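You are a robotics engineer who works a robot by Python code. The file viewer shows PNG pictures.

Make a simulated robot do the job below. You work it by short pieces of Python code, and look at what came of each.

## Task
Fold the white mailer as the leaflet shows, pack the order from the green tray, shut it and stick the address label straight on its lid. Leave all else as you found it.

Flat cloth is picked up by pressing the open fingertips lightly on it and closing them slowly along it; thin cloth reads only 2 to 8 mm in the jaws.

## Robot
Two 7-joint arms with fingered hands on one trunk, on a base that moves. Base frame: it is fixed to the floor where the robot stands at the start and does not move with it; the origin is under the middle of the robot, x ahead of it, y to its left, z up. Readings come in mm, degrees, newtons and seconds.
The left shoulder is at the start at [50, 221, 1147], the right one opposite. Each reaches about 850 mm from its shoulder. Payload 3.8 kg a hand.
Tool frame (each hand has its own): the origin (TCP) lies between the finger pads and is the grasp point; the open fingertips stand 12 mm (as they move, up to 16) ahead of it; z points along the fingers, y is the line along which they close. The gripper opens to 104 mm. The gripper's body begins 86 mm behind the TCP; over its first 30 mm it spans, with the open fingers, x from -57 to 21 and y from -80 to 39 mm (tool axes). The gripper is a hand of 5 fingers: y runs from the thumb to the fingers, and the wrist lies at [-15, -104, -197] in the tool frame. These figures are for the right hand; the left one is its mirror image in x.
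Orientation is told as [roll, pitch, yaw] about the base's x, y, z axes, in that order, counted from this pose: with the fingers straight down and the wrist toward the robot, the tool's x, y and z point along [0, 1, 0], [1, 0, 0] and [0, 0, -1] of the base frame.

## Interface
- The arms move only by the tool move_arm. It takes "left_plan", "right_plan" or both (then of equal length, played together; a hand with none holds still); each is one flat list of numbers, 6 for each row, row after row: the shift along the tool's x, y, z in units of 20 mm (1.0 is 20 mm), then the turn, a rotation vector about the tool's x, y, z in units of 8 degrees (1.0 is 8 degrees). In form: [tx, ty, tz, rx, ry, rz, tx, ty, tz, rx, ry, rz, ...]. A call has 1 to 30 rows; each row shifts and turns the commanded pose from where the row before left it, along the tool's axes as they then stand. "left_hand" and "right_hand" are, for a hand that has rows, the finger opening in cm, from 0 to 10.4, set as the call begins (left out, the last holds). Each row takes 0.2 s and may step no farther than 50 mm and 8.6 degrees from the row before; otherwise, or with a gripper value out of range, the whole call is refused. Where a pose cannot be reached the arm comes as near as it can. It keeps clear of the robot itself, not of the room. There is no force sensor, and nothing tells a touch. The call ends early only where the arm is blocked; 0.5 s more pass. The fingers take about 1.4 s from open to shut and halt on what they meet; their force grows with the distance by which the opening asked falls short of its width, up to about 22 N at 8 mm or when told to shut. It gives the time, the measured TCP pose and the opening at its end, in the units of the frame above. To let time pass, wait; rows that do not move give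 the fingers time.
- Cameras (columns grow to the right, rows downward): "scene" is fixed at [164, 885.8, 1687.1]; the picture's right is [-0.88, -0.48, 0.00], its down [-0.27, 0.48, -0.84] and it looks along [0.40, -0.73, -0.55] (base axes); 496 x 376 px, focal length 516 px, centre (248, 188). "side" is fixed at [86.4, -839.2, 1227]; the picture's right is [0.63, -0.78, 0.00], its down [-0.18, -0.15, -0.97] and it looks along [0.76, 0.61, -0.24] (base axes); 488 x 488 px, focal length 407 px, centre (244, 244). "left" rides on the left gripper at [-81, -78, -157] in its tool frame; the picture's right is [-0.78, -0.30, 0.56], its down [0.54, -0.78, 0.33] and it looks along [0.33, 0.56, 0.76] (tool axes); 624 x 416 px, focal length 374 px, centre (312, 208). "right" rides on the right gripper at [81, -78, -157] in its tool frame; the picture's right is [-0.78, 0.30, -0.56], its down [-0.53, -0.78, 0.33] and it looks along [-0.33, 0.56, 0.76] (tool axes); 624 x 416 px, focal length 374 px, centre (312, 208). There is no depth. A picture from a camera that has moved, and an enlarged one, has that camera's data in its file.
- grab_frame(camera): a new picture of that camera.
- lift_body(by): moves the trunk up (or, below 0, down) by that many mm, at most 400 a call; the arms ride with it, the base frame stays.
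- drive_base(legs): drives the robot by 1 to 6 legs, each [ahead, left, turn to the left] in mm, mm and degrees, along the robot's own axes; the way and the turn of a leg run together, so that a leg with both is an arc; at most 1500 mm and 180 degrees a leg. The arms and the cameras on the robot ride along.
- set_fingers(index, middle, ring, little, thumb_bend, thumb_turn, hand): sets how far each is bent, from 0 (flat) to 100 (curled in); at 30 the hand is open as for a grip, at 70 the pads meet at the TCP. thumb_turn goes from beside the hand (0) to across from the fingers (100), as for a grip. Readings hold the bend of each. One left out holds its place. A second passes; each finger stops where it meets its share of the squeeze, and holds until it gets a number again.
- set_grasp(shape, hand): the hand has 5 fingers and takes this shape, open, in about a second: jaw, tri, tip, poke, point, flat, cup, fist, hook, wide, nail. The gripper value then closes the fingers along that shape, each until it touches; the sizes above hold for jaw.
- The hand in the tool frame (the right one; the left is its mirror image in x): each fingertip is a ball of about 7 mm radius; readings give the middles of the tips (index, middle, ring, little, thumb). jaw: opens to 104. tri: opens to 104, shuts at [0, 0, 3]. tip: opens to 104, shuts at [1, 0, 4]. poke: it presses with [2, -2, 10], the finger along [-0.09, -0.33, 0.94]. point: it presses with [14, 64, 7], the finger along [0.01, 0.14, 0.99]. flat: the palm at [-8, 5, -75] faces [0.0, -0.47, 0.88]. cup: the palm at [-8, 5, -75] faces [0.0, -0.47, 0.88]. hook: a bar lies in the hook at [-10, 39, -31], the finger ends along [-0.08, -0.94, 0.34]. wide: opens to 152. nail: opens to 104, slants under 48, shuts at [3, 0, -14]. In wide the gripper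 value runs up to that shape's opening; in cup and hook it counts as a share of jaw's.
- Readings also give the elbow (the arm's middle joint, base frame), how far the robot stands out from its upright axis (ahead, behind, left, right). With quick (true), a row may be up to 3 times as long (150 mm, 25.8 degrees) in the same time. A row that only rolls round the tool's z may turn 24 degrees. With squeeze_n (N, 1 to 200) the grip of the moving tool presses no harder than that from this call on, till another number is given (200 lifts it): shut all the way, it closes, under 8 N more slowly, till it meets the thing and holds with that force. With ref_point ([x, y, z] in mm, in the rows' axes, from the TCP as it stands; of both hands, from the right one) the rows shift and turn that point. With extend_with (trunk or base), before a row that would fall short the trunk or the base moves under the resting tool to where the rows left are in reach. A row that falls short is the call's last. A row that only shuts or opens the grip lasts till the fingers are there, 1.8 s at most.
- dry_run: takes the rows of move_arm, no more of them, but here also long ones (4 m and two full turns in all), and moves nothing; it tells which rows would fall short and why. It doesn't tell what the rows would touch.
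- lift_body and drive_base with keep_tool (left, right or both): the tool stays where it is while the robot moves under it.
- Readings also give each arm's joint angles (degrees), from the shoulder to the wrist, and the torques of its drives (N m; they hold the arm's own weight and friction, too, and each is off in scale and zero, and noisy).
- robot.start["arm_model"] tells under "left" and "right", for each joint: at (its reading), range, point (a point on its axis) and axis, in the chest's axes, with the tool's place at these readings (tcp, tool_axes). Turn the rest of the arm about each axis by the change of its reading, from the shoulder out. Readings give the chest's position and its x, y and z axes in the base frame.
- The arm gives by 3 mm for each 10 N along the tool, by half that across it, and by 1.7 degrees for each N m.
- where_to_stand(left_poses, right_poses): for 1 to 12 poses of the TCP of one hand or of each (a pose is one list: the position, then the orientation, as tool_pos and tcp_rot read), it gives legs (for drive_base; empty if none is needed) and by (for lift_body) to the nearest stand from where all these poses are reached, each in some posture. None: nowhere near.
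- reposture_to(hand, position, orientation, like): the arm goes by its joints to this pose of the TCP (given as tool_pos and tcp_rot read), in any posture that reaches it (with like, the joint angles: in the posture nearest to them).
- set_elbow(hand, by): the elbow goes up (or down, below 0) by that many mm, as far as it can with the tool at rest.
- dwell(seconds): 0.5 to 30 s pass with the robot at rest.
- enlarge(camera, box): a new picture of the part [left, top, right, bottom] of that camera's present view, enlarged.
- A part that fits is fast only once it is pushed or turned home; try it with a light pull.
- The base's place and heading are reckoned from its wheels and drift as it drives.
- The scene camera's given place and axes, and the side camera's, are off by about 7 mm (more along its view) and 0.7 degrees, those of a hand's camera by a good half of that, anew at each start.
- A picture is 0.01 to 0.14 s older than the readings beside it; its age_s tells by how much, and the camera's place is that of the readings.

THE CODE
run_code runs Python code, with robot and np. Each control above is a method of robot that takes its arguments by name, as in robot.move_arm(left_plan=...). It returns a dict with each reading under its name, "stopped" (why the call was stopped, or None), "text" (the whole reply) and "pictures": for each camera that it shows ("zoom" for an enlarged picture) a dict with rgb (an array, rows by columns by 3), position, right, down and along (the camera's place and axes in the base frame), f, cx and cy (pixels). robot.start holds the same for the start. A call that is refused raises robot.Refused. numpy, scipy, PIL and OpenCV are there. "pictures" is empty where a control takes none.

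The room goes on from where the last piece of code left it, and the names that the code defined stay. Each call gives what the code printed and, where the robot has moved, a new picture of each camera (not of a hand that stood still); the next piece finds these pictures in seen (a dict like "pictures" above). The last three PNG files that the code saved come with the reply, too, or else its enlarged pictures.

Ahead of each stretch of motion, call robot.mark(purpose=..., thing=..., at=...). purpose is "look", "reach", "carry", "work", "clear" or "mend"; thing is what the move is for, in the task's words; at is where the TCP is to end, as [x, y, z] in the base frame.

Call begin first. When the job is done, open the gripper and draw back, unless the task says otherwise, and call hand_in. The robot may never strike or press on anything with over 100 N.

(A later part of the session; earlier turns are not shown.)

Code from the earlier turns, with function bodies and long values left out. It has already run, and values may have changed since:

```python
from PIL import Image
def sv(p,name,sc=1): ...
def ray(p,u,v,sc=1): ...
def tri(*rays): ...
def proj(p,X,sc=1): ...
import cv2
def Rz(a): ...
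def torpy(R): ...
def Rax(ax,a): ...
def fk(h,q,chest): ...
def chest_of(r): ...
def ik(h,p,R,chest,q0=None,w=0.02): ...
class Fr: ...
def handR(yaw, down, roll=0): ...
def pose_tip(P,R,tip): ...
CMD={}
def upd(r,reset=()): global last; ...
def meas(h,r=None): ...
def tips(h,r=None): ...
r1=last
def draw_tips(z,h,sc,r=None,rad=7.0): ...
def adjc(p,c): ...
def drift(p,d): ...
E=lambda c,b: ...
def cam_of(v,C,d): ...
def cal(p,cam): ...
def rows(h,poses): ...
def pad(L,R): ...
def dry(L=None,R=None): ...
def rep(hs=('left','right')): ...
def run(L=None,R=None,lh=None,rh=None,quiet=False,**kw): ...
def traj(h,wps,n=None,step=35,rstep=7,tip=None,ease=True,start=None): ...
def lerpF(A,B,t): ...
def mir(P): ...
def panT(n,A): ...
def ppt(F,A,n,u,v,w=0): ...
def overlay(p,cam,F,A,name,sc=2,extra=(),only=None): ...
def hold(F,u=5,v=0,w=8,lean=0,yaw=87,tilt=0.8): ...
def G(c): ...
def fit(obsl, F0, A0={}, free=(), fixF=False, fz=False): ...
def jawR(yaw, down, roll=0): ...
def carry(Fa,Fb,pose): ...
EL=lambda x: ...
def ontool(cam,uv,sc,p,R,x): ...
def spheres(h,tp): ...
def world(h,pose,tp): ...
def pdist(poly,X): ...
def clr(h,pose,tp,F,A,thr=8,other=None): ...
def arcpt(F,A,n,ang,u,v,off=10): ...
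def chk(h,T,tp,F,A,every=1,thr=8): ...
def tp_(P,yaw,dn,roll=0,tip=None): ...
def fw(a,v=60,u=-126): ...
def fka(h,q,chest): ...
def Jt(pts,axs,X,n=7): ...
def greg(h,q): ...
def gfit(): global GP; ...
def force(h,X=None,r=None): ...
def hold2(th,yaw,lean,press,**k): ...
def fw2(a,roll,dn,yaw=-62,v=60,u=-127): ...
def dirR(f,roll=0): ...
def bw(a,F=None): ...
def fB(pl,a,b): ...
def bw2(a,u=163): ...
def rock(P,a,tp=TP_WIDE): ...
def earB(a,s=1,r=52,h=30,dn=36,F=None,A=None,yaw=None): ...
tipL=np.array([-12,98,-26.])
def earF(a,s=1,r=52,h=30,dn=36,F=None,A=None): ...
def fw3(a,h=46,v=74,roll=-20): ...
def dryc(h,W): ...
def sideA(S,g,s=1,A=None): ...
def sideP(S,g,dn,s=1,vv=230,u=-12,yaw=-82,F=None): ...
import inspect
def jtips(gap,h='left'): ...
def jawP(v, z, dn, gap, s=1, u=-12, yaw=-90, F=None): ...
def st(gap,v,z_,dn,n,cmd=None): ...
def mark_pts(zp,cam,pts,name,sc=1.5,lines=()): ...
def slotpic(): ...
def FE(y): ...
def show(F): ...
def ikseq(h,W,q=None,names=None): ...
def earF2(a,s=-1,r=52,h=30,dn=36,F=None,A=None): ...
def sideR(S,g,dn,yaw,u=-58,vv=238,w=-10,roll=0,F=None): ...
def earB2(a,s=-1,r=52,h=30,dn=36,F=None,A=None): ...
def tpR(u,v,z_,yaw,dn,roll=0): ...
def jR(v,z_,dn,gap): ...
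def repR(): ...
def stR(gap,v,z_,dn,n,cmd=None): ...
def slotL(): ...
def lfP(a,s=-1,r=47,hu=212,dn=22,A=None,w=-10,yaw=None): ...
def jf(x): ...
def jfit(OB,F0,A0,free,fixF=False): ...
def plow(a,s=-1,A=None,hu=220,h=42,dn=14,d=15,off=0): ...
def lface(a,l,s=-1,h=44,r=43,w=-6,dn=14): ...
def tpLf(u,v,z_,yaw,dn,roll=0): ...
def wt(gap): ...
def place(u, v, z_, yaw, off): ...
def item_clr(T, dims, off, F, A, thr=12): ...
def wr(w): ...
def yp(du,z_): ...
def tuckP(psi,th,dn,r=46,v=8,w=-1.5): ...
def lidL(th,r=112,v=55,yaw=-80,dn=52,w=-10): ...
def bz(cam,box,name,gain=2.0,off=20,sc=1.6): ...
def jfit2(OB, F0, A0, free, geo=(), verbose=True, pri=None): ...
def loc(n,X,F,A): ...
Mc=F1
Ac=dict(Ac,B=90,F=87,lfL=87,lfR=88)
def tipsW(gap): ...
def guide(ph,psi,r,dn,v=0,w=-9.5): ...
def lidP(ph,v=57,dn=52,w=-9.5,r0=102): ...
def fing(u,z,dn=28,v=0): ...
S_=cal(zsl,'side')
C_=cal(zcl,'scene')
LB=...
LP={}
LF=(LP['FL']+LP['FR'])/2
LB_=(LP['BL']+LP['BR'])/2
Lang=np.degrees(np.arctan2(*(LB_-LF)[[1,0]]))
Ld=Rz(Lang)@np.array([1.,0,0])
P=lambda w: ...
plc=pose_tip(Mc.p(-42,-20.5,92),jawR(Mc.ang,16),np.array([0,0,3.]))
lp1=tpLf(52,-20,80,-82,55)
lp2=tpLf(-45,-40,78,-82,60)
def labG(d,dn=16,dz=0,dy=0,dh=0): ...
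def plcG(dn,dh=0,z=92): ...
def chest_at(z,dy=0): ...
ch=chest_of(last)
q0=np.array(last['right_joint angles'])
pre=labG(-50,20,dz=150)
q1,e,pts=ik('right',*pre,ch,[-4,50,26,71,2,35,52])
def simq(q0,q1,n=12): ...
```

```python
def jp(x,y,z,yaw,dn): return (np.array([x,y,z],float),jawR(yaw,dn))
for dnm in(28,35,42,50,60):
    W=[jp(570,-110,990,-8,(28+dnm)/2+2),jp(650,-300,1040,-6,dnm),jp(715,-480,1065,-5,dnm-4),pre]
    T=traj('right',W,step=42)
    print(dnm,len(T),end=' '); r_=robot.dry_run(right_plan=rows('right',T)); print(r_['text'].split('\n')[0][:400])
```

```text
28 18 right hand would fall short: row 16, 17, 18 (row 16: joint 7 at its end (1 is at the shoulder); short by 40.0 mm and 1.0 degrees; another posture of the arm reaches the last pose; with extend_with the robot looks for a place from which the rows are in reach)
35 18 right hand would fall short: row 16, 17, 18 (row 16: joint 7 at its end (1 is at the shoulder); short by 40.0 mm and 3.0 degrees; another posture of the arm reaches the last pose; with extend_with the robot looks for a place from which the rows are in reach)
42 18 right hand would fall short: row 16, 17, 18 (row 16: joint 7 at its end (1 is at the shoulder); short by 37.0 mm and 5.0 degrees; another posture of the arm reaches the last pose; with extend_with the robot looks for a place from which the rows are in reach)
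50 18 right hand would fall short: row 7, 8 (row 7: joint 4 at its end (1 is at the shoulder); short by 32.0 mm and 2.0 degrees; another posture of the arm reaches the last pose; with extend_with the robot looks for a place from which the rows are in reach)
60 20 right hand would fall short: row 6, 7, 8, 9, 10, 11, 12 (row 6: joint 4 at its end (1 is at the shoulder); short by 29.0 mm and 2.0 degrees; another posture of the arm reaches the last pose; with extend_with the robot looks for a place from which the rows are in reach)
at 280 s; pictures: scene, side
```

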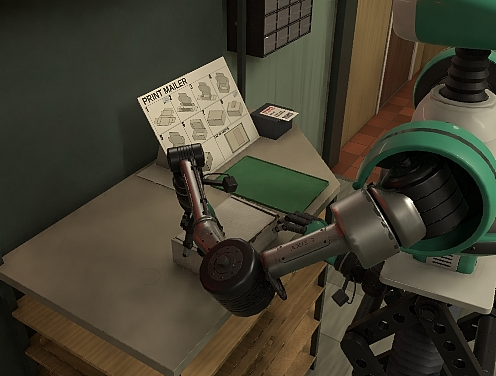

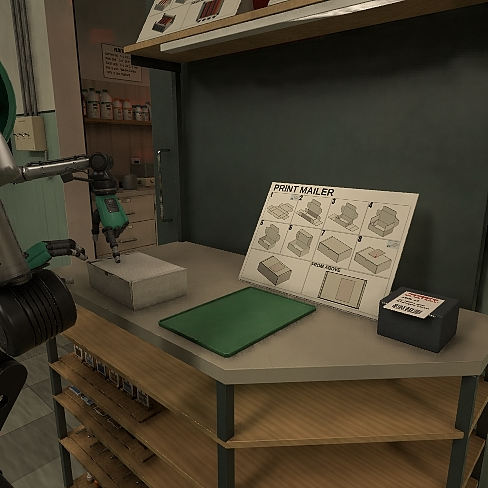

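```python
import io,contextlib
def dtxt(T,h='right'): return robot.dry_run(**{h+'_plan':rows(h,T)})['text'].split('\n')[0]
for xm,zm in((650,1040),(730,1030)):
  for dnm in(8,15,22,30,38,46,55):
    W=[jp(575,-110,995,-8,(28+dnm)/2),jp(xm,-300,zm,-6,dnm),jp((xm+752)/2+10,-480,1060,-5,(2*dnm+20)/3),pre]
    T=traj('right',W,step=42)
    print(xm,dnm,len(T),dtxt(T)[:130])
```

```text
650 8 18 right hand would fall short: row 15, 16, 17, 18 (row 15: joint 7 at its end (1 is at the shoulder); short by 11.0 mm and 1.0 degre
650 15 18 right hand would fall short: row 15, 16, 17, 18 (row 15: joint 7 at its end (1 is at the shoulder); short by 7.0 mm and 0.0 degree
650 22 18 right hand would fall short: row 15, 16, 17, 18 (row 15: joint 7 at its end (1 is at the shoulder); short by 6.0 mm and 0.0 degree
650 30 18 right hand would fall short: row 16, 17, 18 (row 16: joint 7 at its end (1 is at the shoulder); short by 40.0 mm and 2.0 degrees; 
650 38 18 right hand would fall short: row 16, 17, 18 (row 16: joint 7 at its end (1 is at the shoulder); short by 40.0 mm and 3.0 degrees; 
650 46 18 right hand would fall short: row 16, 17, 18 (row 16: joint 7 at its end (1 is at the shoulder); short by 39.0 mm and 5.0 degrees; 
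650 55 18 right hand would fall short: row 6, 7, 8, 9 (row 6: joint 4 at its end (1 is at the shoulder); short by 7.0 mm and 1.0 degrees; an
730 8 19 right hand would fall short: row 16, 17, 18, 19 (row 16: joint 7 at its end (1 is at the shoulder); short by 9.0 mm and 1.0 degree
730 15 19 right hand would fall short: row 16, 17, 18, 19 (row 16: joint 7 at its end (1 is at the shoulder); short by 5.0 mm and 0.0 degree
730 22 19 right hand would fall short: row 17, 18, 19 (row 17: joint 7 at its end (1 is at the shoulder); short by 40.0 mm and 1.0 degrees; 
730 30 19 right hand would fall short: row 17, 18, 19 (row 17: joint 7 at its end (1 is at the shoulder); short by 39.0 mm and 2.0 degrees; 
730 38 19 right hand would fall short: row 17, 18, 19 (row 17: joint 7 at its end (1 is at the shoulder); short by 37.0 mm and 3.0 degrees; 
730 46 19 right hand would fall short: row 17, 18, 19 (row 17: joint 7 at its end (1 is at the shoulder); short by 34.0 mm and 4.0 degrees; 
730 55 19 right hand would fall short: row 17, 18, 19 (row 17: joint 7 at its end (1 is at the shoulder); short by 31.0 mm and 5.0 degrees;
at 280 s; pictures: scene, side
```

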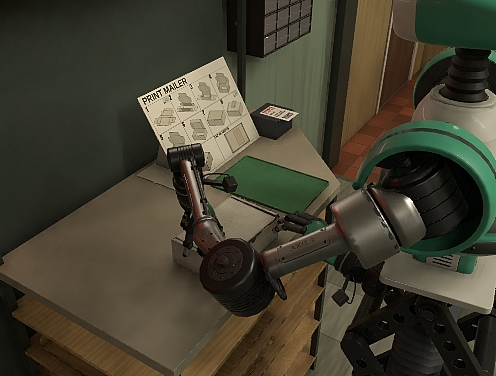

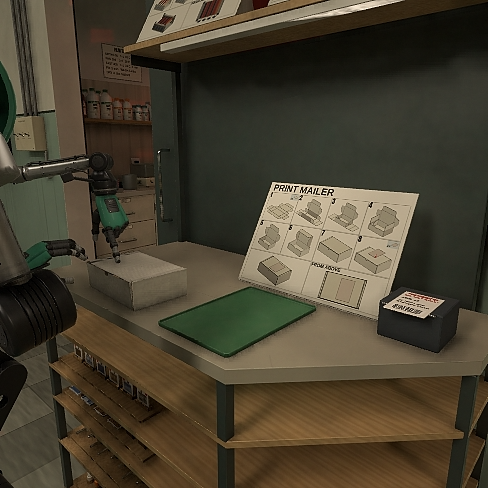

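```python
robot.mark(purpose='reach',thing='address label',at=[float(x) for x in labG(12,20)[0]])
r=robot.set_grasp(shape='tri',hand='right'); upd(r); print(r['right_fingertips'])
M=jp(700,-340,1075,-6,28)
TR=traj('right',[jp(575,-110,1005,-8,28),M],step=42)
pL=CMD['left']
TL=traj('left',[(pL[0]+np.array([0,0,22.]),pL[1]),tpLf(10,80,135,-82,48)],n=8,tip=tipL)
chk('right',TR,r['right_fingertips'],Mc,dict(Ac,lid=92,tuck=88),thr=15)
dry(TL,TR)
r=run(L=TL,R=TR,rh=3.2)
zs=bz('side',[80,225,190,325],'s1.png',2.0,15,sc=2.0)
sv(G('left'),'s2.png',1.5)
```

```text
[[8.8, 55.5, 3.9], [-8.5, 58.9, 3.8], [-25.1, -7.9, -50.3], [-36.6, -7.8, -56.2], [0.1, -57.7, 1.1]]
12 rows: every row is in reach
left fingertips at the last pose, as now bent (base frame): [[709.0, 86.0, 989.0], [731.0, 175.0, 1055.0], [745.0, 175.0, 1060.0], [757.0, 174.0, 1064.0], [721.0, 212.0, 1004.0]]
right fingertips at the last pose, as now bent (base frame): [[730.0, -335.0, 1126.0], [730.0, -352.0, 1126.0], [646.0, -359.0, 1095.0], [638.0, -370.0, 1098.0], [672.0, -337.0, 1023.0]]
t 284.8 chest [205.5, 7.7, 1284.6]
left pos [719.8 187.4 997.6] rpy [  0.   19.9 -90.1] err [ 2.1 -2.1  0.6] [-0.1  0.  -0. ] gap 110.1 
   q [57.7, 35.0, -50.9, 84.4, 74.2, -93.1, -52.9] tq [16.08, -0.65, 5.65, 3.19, 0.16, -0.12, -0.14] elb [458.8, 384.5, 1162.3] 
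   tips [[-12.9, 95.9, -24.5], [10.1, -7.7, -58.3], [23.0, -9.7, -63.3], [36.2, -9.6, -66.7], [-0.3, -25.1, 3.1]]
right pos [ 698.9 -339.4 1074.2] rpy [  0.5 -62.   -6.8] err [-1.1  0.6 -0.8] [ 0.2 -0.  -0.4] gap 30.7 
   q [23.7, 91.2, -65.1, 127.5, -58.8, -65.8, 133.4] tq [4.86, 8.32, 11.11, 1.66, -0.46, -1.02, -0.04] elb [275.0, -503.3, 1267.2] 
   tips [[8.9, 23.4, 4.1], [-8.5, 23.0, 3.6], [-24.8, -7.5, -55.8], [-37.1, -7.4, -62.1], [0.3, -23.6, 2.5]]
at 285 s; pictures: scene, right, left, side, s1.png, s2.png
```

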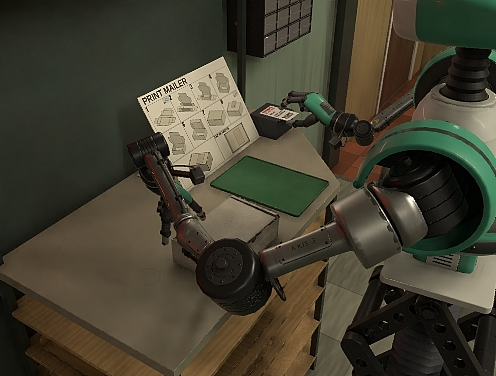

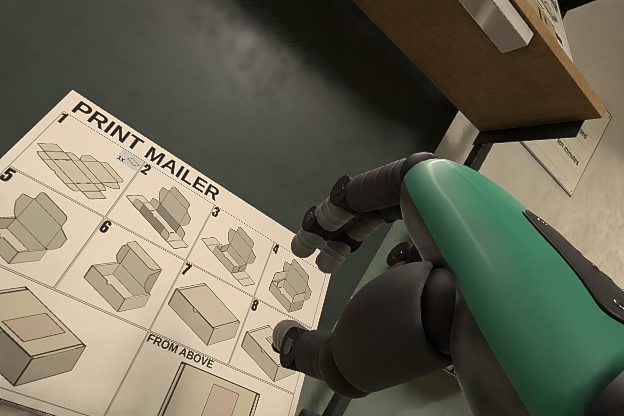

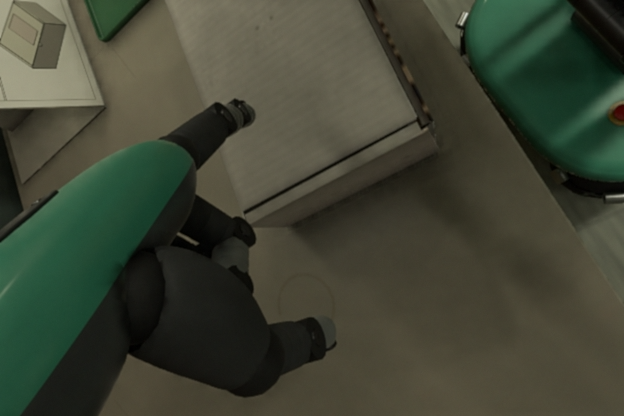

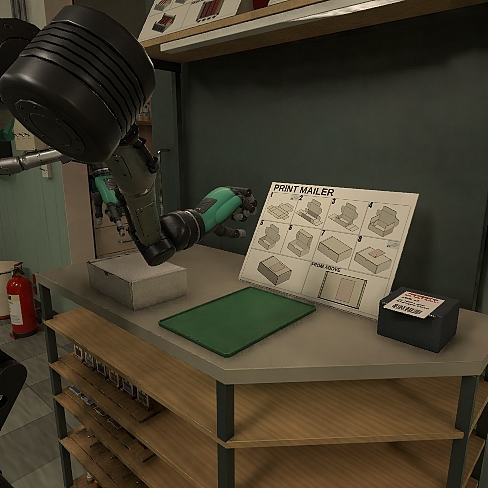

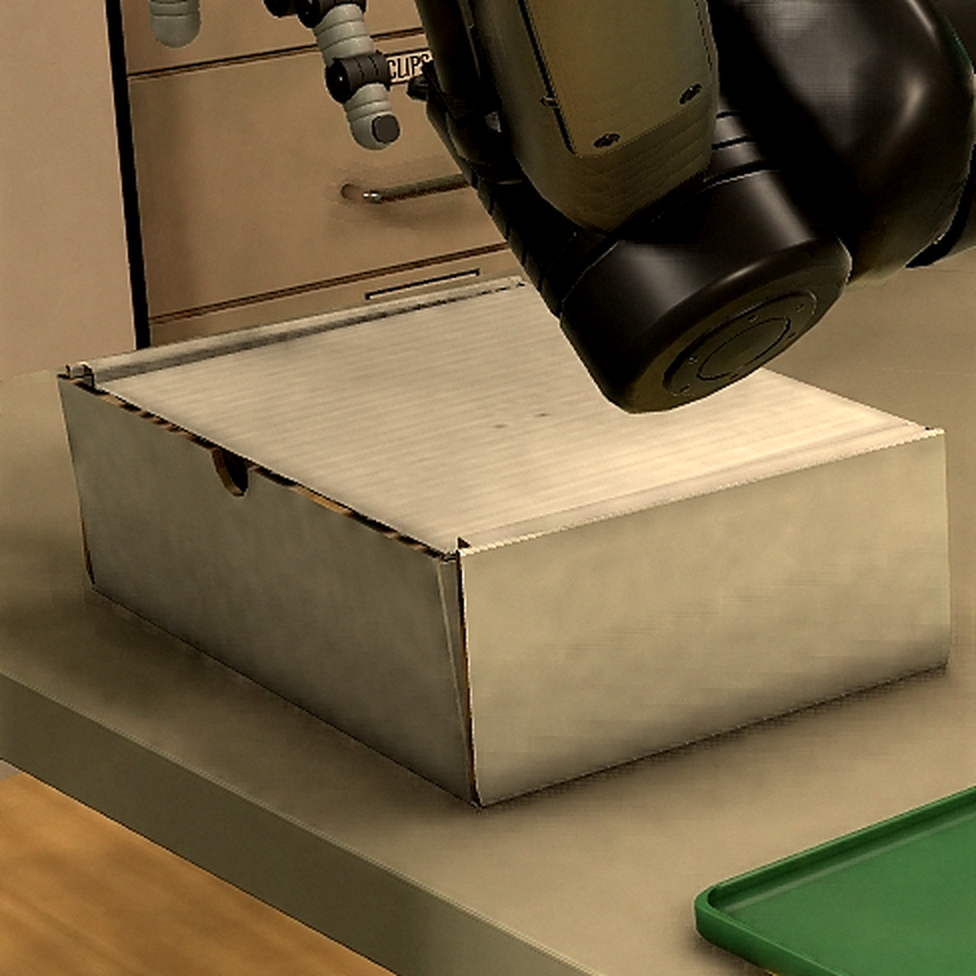

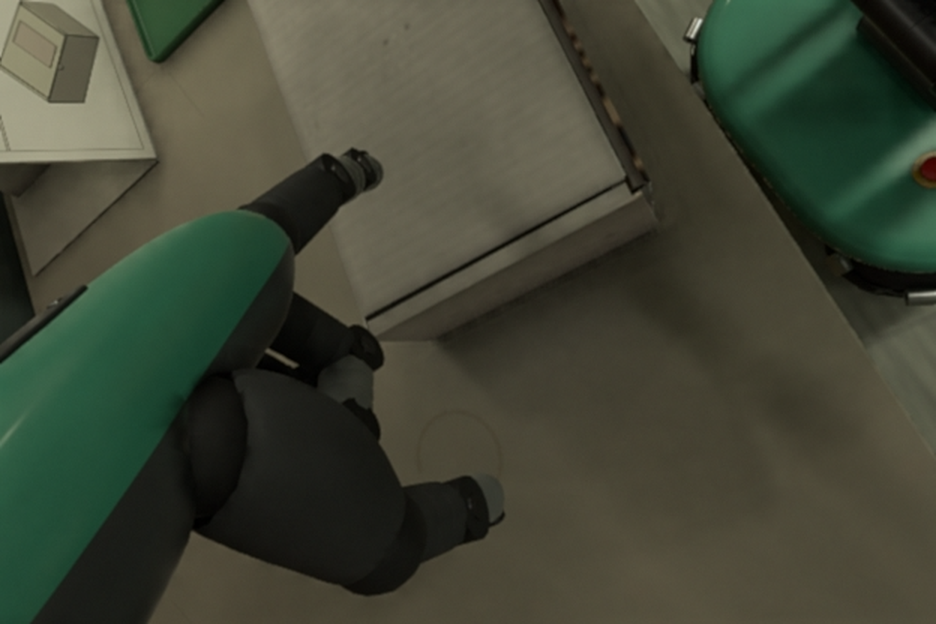

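```python
ch=chest_of(last); q0=np.array(last['right_joint angles'])
def simq(q0,q1,n=10):
    for s in np.linspace(0,1,n+1):
        q=q0+(q1-q0)*s; p,R,pts=fk('right',q,ch)
        X,rad,N=world('right',(p,R),last['right_fingertips'])
        i=(X[:,2]-rad).argmin()
        print(round(s,2),p.round(0),torpy(R).round(0),'low',N[i],X[i].round(0),'elb',pts[3].round(0))
for g in([-4,50,26,71,2,35,52],[10,70,-30,70,40,35,60],[-4,50,50,71,-20,35,52]):
    q1,e,pts=ik('right',*pre,ch,g); print(q1.round(0),e); simq(q0,q1)
```

```text
[-5. 50. 21. 66. -0. 35. 51.] 0.0014651524295367598
0.0 [ 700. -339. 1075.] [  0. -62.  -7.] low wrist [ 477. -329. 1076.] elb [ 275. -504. 1269.]
0.1 [ 736. -349. 1059.] [ -9. -57.   1.] low thumb_tip [ 725. -350. 1038.] elb [ 284. -502. 1252.]
0.2 [ 768. -362. 1049.] [-13. -52.   6.] low thumb_tip [ 755. -363. 1029.] elb [ 291. -499. 1234.]
0.3 [ 794. -377. 1043.] [-15. -48.   8.] low thumb_tip [ 780. -379. 1024.] elb [ 296. -494. 1216.]
0.4 [ 814. -395. 1041.] [-14. -45.   9.] low thumb_tip [ 799. -398. 1022.] elb [ 298. -489. 1198.]
0.5 [ 827. -417. 1043.] [-12. -44.   9.] low thumb_tip [ 813. -419. 1025.] elb [ 298. -483. 1180.]
0.6 [ 834. -444. 1048.] [ -9. -46.   9.] low thumb_tip [ 819. -446. 1030.] elb [ 295. -476. 1163.]
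0.7 [ 832. -477. 1056.] [ -6. -49.   8.] low thumb_tip [ 818. -479. 1037.] elb [ 290. -468. 1146.]
0.8 [ 819. -518. 1065.] [ -3. -55.   6.] low thumb_tip [ 808. -519. 1044.] elb [ 283. -460. 1130.]
0.9 [ 794. -567. 1073.] [ -1. -62.   2.] low wrist [ 571. -587. 1074.] elb [ 274. -451. 1115.]
1.0 [ 752. -623. 1077.] [  0. -70.  -3.] low wrist [ 531. -625. 1047.] elb [ 263. -441. 1101.]
[-11.  67.   1.  66.  45.  41.  28.] 0.016153881201211855
0.0 [ 700. -339. 1075.] [  0. -62.  -7.] low wrist [ 477. -329. 1076.] elb [ 275. -504. 1269.]
0.1 [ 722. -367. 1030.] [-11. -51.   0.] low thumb_tip [ 709. -367. 1010.] elb [ 281. -503. 1259.]
0.2 [ 736. -391.  992.] [-14. -41.   3.] low thumb_tip [ 720. -392.  974.] elb [ 284. -502. 1248.]
0.3 [ 745. -409.  963.] [-14. -33.   4.] low thumb_tip [ 726. -410.  948.] elb [ 287. -500. 1237.]
0.4 [ 752. -421.  945.] [-11. -28.   6.] low thumb_tip [ 732. -423.  932.] elb [ 288. -498. 1226.]
0.5 [ 760. -431.  940.] [ -7. -27.   7.] low thumb_tip [ 740. -434.  927.] elb [ 287. -495. 1215.]
0.6 [ 769. -444.  947.] [ -2. -29.   9.] low thumb_tip [ 750. -447.  934.] elb [ 284. -493. 1204.]
0.7 [ 778. -466.  968.] [  1. -36.   8.] low thumb_tip [ 761. -468.  952.] elb [ 280. -490. 1193.]
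0.8 [ 783. -502.  999.] [  3. -46.   6.] low thumb_tip [ 768. -503.  980.] elb [ 275. -487. 1183.]
0.9 [ 777. -555. 1037.] [  3. -57.   2.] low thumb_tip [ 767. -555. 1016.] elb [ 268. -484. 1174.]
1.0 [ 752. -623. 1077.] [  0. -70.  -3.] low wrist [ 531. -625. 1047.] elb [ 259. -481. 1165.]
[ -0.  43.  28.  66. -19.  36.  62.] 0.00296264264426442
0.0 [ 700. -339. 1075.] [  0. -62.  -7.] low wrist [ 477. -329. 1076.] elb [ 275. -504. 1269.]
0.1 [ 741. -341. 1072.] [ -8. -59.   2.] low thumb_tip [ 731. -341. 1050.] elb [ 286. -502. 1249.]
0.2 [ 778. -349. 1074.] [-13. -56.   7.] low thumb_tip [ 767. -350. 1053.] elb [ 294. -497. 1229.]
0.3 [ 809. -362. 1079.] [-15. -54.  10.] low thumb_tip [ 797. -365. 1059.] elb [ 300. -492. 1208.]
0.4 [ 832. -383. 1086.] [-15. -52.  12.] low thumb_tip [ 820. -386. 1066.] elb [ 303. -485. 1188.]
0.5 [ 847. -410. 1093.] [-14. -52.  12.] low thumb_tip [ 835. -413. 1073.] elb [ 304. -477. 1169.]
0.6 [ 852. -443. 1099.] [-12. -53.  11.] low thumb_tip [ 840. -446. 1079.] elb [ 303. -468. 1149.]
0.7 [ 846. -483. 1101.] [ -9. -55.  10.] low thumb_tip [ 835. -485. 1080.] elb [ 299. -458. 1131.]
0.8 [ 829. -527. 1099.] [ -6. -59.   7.] low thumb_tip [ 819. -528. 1078.] elb [ 293. -447. 1113.]
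0.9 [ 798. -575. 1091.] [ -3. -64.   3.] low wrist [ 575. -590. 1084.] elb [ 284. -435. 1096.]
1.0 [ 752. -623. 1077.] [ -0. -70.  -3.] low wrist [ 531. -625. 1047.] elb [ 274. -422. 1080.]
at 285 s; pictures: none, as the robot has not moved
```

```python
robot.mark(purpose='reach',thing='address label',at=[float(x) for x in labG(12,20)[0]])
r=robot.reposture_to(hand='right',position=[float(a) for a in pre[0]],orientation=[float(a) for a in torpy(pre[1])],like=[-3,47,24,66,-8,35,56])
print(r['stopped']); upd(r); CMD['right']=pre; rep(['right'])
if not r['stopped']:
    r=robot.lift_body(by=-150,keep_tool='left'); print(r['stopped'],r['t'],r['chest position']); upd(r)
    CMD['right']=(pre[0]-[0,0,150],pre[1]); rep()
```

```text
None
right pos [ 751.2 -622.3 1077.1] rpy [  0.1 -69.8  -3.5] err [-1.1  0.7 -0.2] [0.  0.2 0. ] gap 30.7 
   q [88.0, 28.8, 134.0, 66.1, -0.8, -97.2, -129.2] tq [10.37, 2.75, -4.21, -2.05, 0.76, -0.85, -0.05] elb [496.9, -366.9, 1252.0] 
   tips [[8.9, 23.4, 4.1], [-8.5, 23.0, 3.6], [-24.8, -7.5, -55.8], [-37.1, -7.4, -62.1], [0.3, -23.6, 2.5]]
None 293.5 [244.8, 8.6, 1132.2]
left pos [721.2 186.9 999.2] rpy [  0.1  19.9 -90.1] err [ 3.5 -2.6  2.2] [-0.1 -0.1 -0.1] gap 110.1 
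   q [76.9, 36.0, -42.6, 94.3, 84.1, -110.7, -40.4] tq [15.47, -1.34, 5.04, 1.77, 0.02, -0.02, -0.16] elb [513.0, 391.3, 1050.0] 
   tips [[-12.9, 95.9, -24.5], [10.1, -7.7, -58.3], [23.0, -9.7, -63.3], [36.2, -9.6, -66.7], [-0.3, -25.1, 3.1]]
right pos [ 751.8 -622.4  927.4] rpy [  0.2 -69.8  -3.5] err [-0.5  0.6  0.1] [0.1 0.2 0.1] gap 30.7 
   q [60.1, 12.6, 94.6, 74.8, 55.5, -87.8, -95.9] tq [9.2, 6.52, -5.41, 3.84, 0.97, -0.19, -0.06] elb [504.0, -299.4, 943.2] 
   tips [[8.9, 23.4, 4.1], [-8.5, 23.0, 3.6], [-24.8, -7.5, -55.8], [-37.1, -7.4, -62.1], [0.3, -23.6, 2.5]]
at 293 s; pictures: scene, right, side
```

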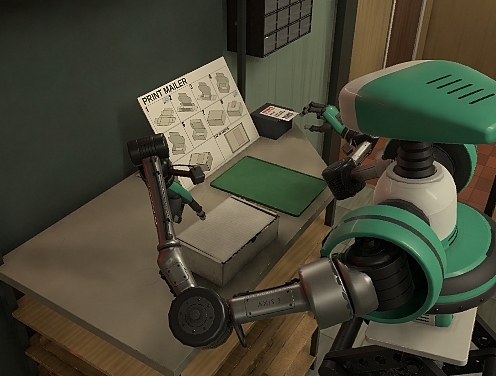

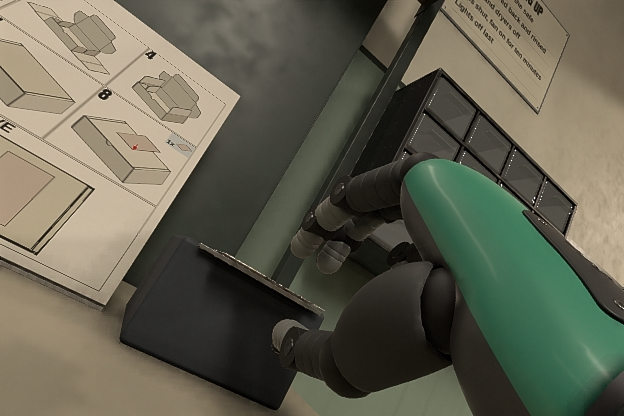

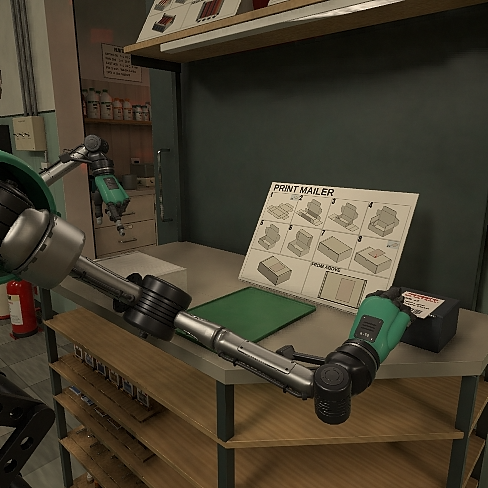

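```python
zr=bz('right',[170,215,350,335],'s2.png',2.0,5)
zs=bz('side',[340,270,466,370],'s1.png',1.4,5,sc=2.0)
q=cal(zr,'right')
for k in('FL','FR','barL','barR','BL','BR'): print(k,proj(q,LP[k],1.6).round(0))
print(q['position'].round(1))
T=traj('right',[labG(12,20)],step=20); print(dtxt(T))
ch=chest_of(last); qq,e,pts=ik('right',*labG(12,20),ch,last['right_joint angles']); print(qq.round(0),pts.round(0) if hasattr(pts,'round') else np.round(pts))
```

```text
FL [285. 198.]
FR [824. 509.]
barL [150. 149.]
barR [805. 522.]
BL [140. 156.]
BR [532. 379.]
[ 582.7 -528.   914.4]
every row is in reach
[  63.   16.   92.   61.   54.  -79. -103.] [[ 287. -142. 1126.]
 [ 289. -211. 1126.]
 [ 357. -235. 1076.]
 [ 510. -317.  964.]
 [ 552. -412.  931.]
 [ 593. -629.  897.]
 [ 645. -632.  913.]]
at 293 s; pictures: scene, side, s2.png, s1.png
```

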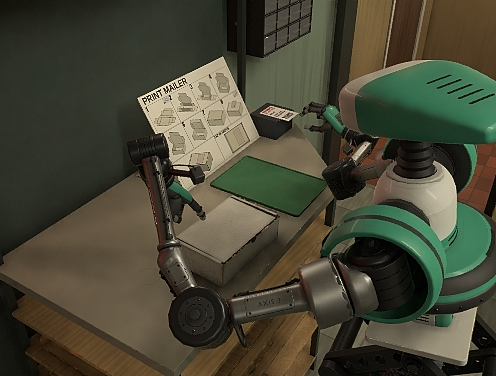

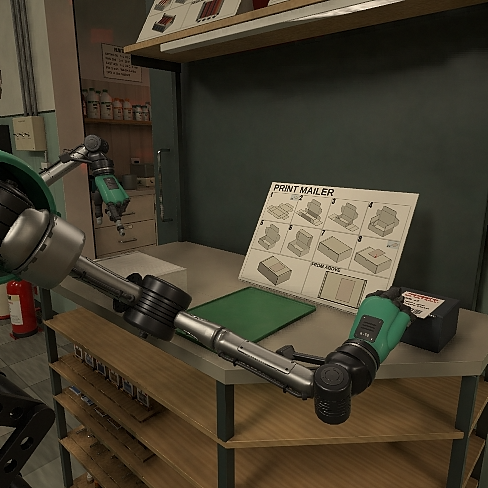

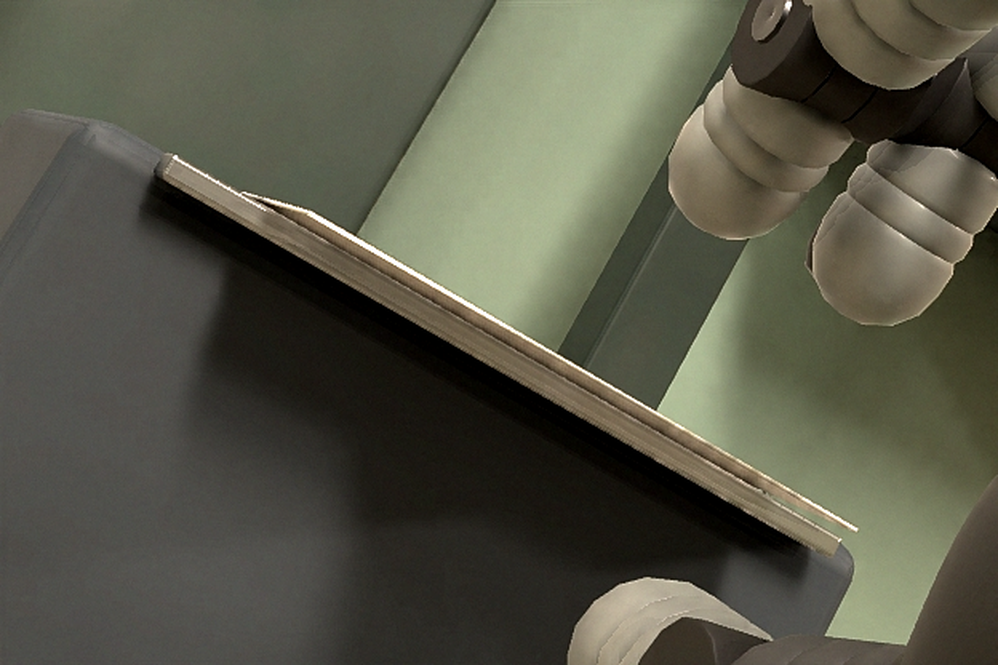

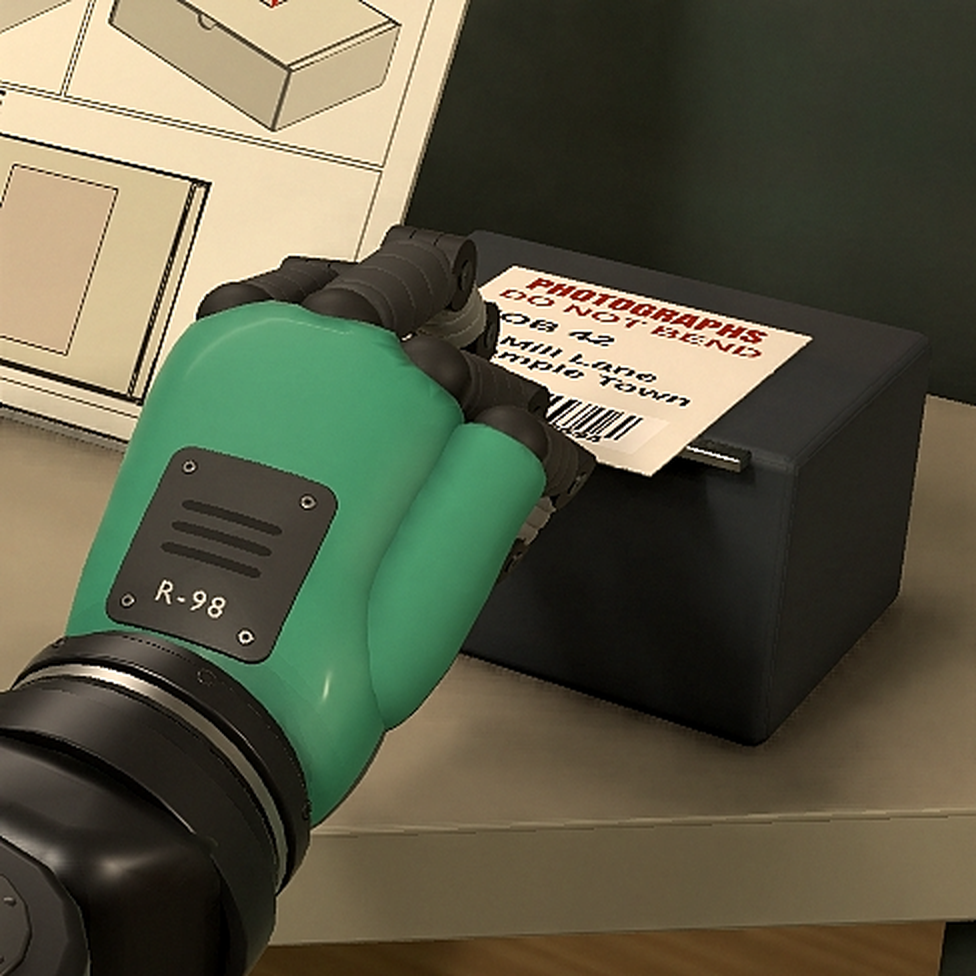

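```python
PX={'FL':(305,209),'FR':(857,529)}
N_={}
for k,px in PX.items():
    a=ray(q,*px,1.6); X,e=tri(a,ray(S_,*LB[k][0],2.1)); X2,e2=tri(a,ray(C_,*LB[k][1],2.0)); print(k,X.round(1),np.round(e,1),X2.round(1),np.round(e2,1))
    o,d=a; N_[k]=o+d*((LP[k]-o)@d)
print(N_)
LF=(N_['FL']+N_['FR'])/2; print(LF)
g=labG(13.5,20)
T=traj('right',[g],step=14); print(len(T))
r=run(R=T)
zr=bz('right',[170,170,380,360],'s2.png',2.0,5)
zs=bz('side',[340,270,466,370],'s1.png',1.4,5,sc=2.0)
```

```text
FL [ 803.8 -589.5  926.5] [0.6 0.6] [ 808.2 -590.8  925.8] [0.5 0.5]
FR [ 797.8 -665.6  926.9] [1.1 1.1] [ 804.7 -669.7  925.4] [1.3 1.3]
{'FL': array([ 806.4, -590.6,  926.2]), 'FR': array([ 800.5, -668. ,  926.1])}
[ 803.4 -629.3  926.1]
6
t 295.0 chest [244.9, 8.6, 1132.2]
right pos [ 815.4 -628.4  927.3] rpy [  0.2 -69.8  -3.5] err [1.3 1.5 0.1] [0.1 0.2 0.1] gap 30.7 
   q [62.8, 16.5, 91.0, 60.9, 54.7, -79.0, -102.1] tq [9.97, 6.86, -4.93, 3.74, 0.88, -0.24, -0.07] elb [509.0, -317.2, 962.0] 
   tips [[8.9, 23.4, 4.1], [-8.5, 23.0, 3.6], [-24.8, -7.5, -55.8], [-37.1, -7.4, -62.1], [0.3, -23.6, 2.5]]
at 295 s; pictures: scene, right, side, s2.png, s1.png
```

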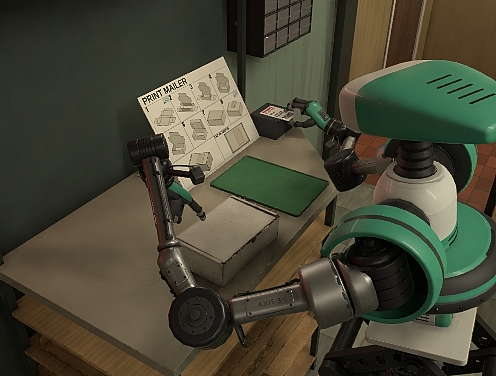

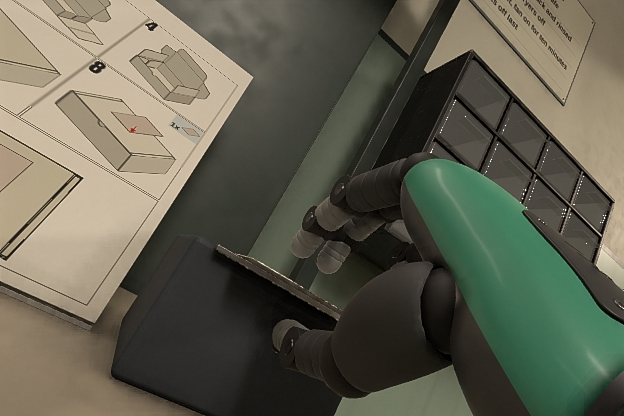

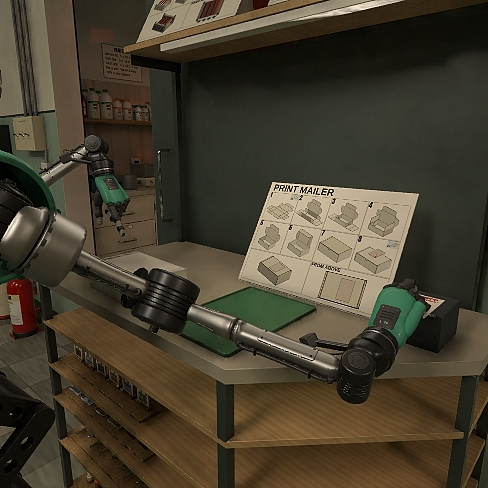

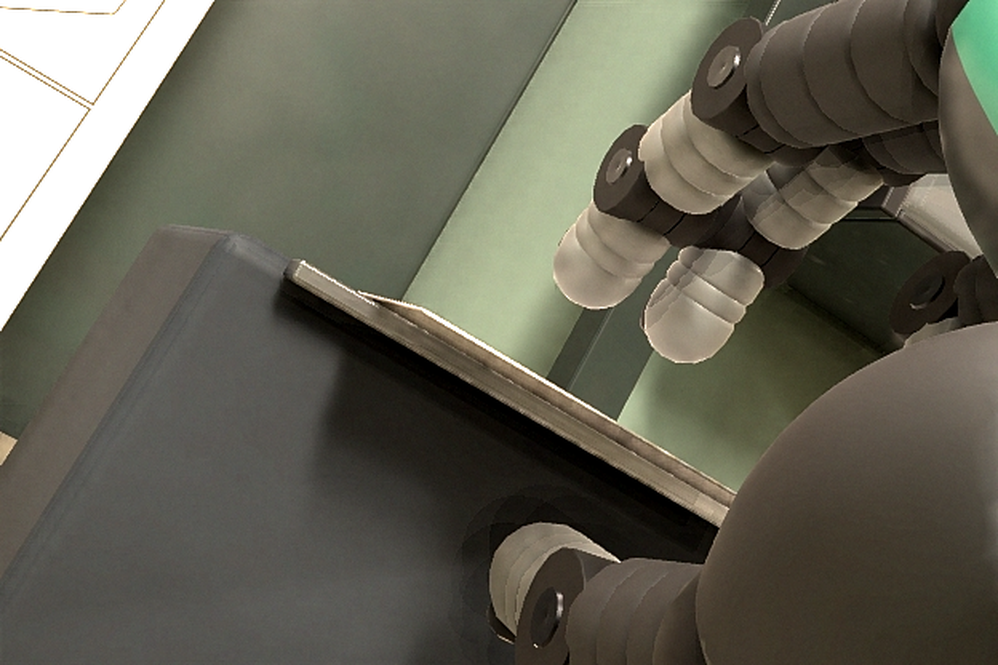

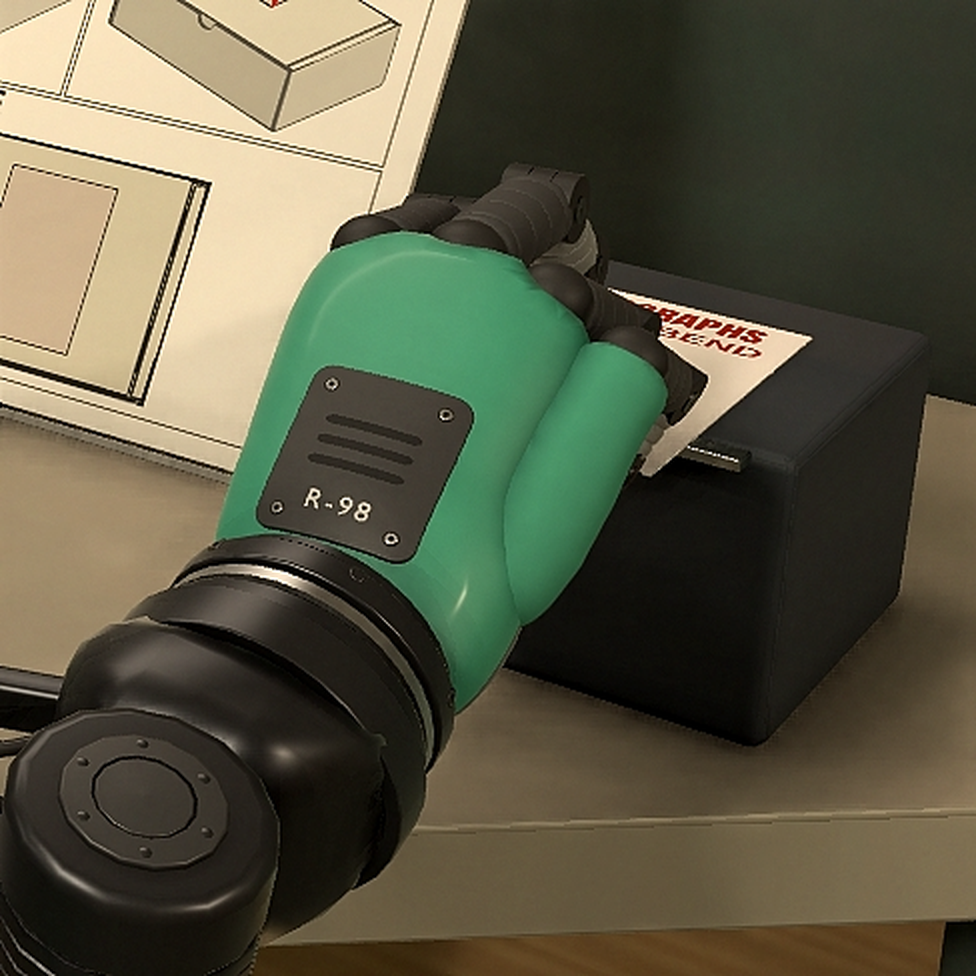

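```python
q2=cal(zr,'right')
X,e=tri(ray(q,305,209,1.6),ray(q2,410,304,1.6)); print(X.round(1),e)
Xb,e=tri(ray(q,172,155,1.6),ray(q2,300,261,1.6)); print(Xb.round(1),e)
Xs,e=tri(ray(S_,*LB['FL'][0],2.1),ray(q2,410,304,1.6)); print(Xs.round(1),e)
p,R=meas('right'); print('pinch depth',((p+R@[0,0,3.])-X)@Ld, 'to bar',(Xb-(p+R@[0,-8,3.]))@Ld,'dz',(p+R@[0,0,3.])[2]-X[2])
```

```text
[ 834.4 -598.3  928. ] [0.354035488348737, 0.35403548834831844]
[ 847.1 -583.7  926.1] [0.29506149130600695, 0.29506149130613946]
[ 806.  -588.4  926.1] [0.023783166812853855, 0.02378316681282342]
pinch depth -14.322777181293043 to bar 28.90336195140022 dz -1.7106086144201527
at 295 s; pictures: none, as the robot has not moved
```

```python
zc=robot.enlarge(camera='scene',box=[255,85,325,140])['pictures']['zoom']
qc=cal(zc,'scene')
im=np.array(Image.fromarray(zc['rgb']).resize((992,752),Image.LANCZOS)); im=np.clip(im*1.4,0,255).astype(np.uint8)
for X in list(tips('right')[[0,1,4]])+[LP['FL'],LP['FR']]:
    cv2.circle(im,tuple(int(a) for a in proj(qc,X,2)),4,(0,255,0),1)
Image.fromarray(im).save('s1.png')
```

```text
at 295 s; pictures: s1.png
```

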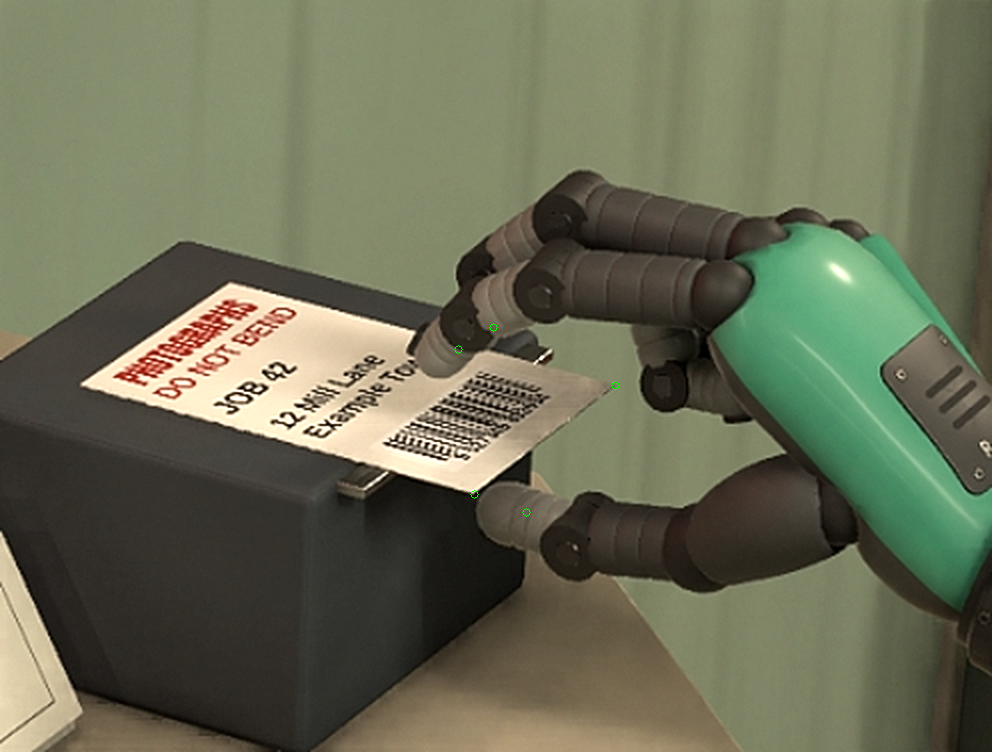

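```python
robot.mark(purpose='reach',thing='address label',at=[float(x) for x in labG(11.5,20)[0]])
g=labG(11.5,20)
r=run(R=[g,g,g,g],rh=0,squeeze_n=14)
zr=bz('right',[170,170,380,360],'s2.png',2.0,5)
print(force('right'))
robot.mark(purpose='carry',thing='address label',at=[float(x) for x in plcG(20)[0]])
T=traj('right',[labG(0,20,dz=7),labG(-30,20,dz=40)],step=9); print(len(T))
r=run(R=T)
print(force('right'))
zc=bz('scene',[245,75,335,145],'s1.png',1.4,0,sc=2.0)
zr=bz('right',[100,130,400,400],'s3.png',1.8,5)
```

```text
t 296.3 chest [244.8, 8.6, 1132.3]
right pos [ 812.3 -628.6  926.7] rpy [  0.2 -69.8  -3.5] err [ 0.2  1.2 -0.5] [0.1 0.2 0.1] gap 0.1 
   q [62.6, 16.4, 91.1, 61.4, 54.8, -79.3, -101.9] tq [9.82, 6.94, -4.94, 3.9, 0.66, -0.34, -0.03] elb [507.2, -317.9, 958.5] 
   tips [[8.6, 7.3, 4.3], [-8.1, 7.5, 4.1], [-24.8, -7.5, -55.8], [-37.1, -7.4, -62.1], [0.2, -8.6, 3.3]]
[ 3.1  0.9 -0.2]
8
t 298.7 chest [244.8, 8.6, 1132.2]
right pos [ 771.3 -626.4  964.9] rpy [  0.2 -69.8  -3.6] err [ 0.6  0.9 -2.3] [0.1 0.2 0. ] gap 0.1 
   q [62.3, 13.1, 89.6, 75.9, 54.2, -84.7, -91.8] tq [10.0, 6.96, -6.01, 4.39, 0.87, 0.06, 0.0] elb [512.2, -300.7, 955.7] 
   tips [[8.4, 4.3, 4.0], [-9.1, 5.0, 2.6], [-24.9, -4.8, -66.9], [-37.7, -6.8, -69.9], [0.0, -5.8, 2.0]]
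[ 5.1 -0.   1. ]
at 299 s; pictures: scene, right, side, s2.png, s1.png, s3.png
```

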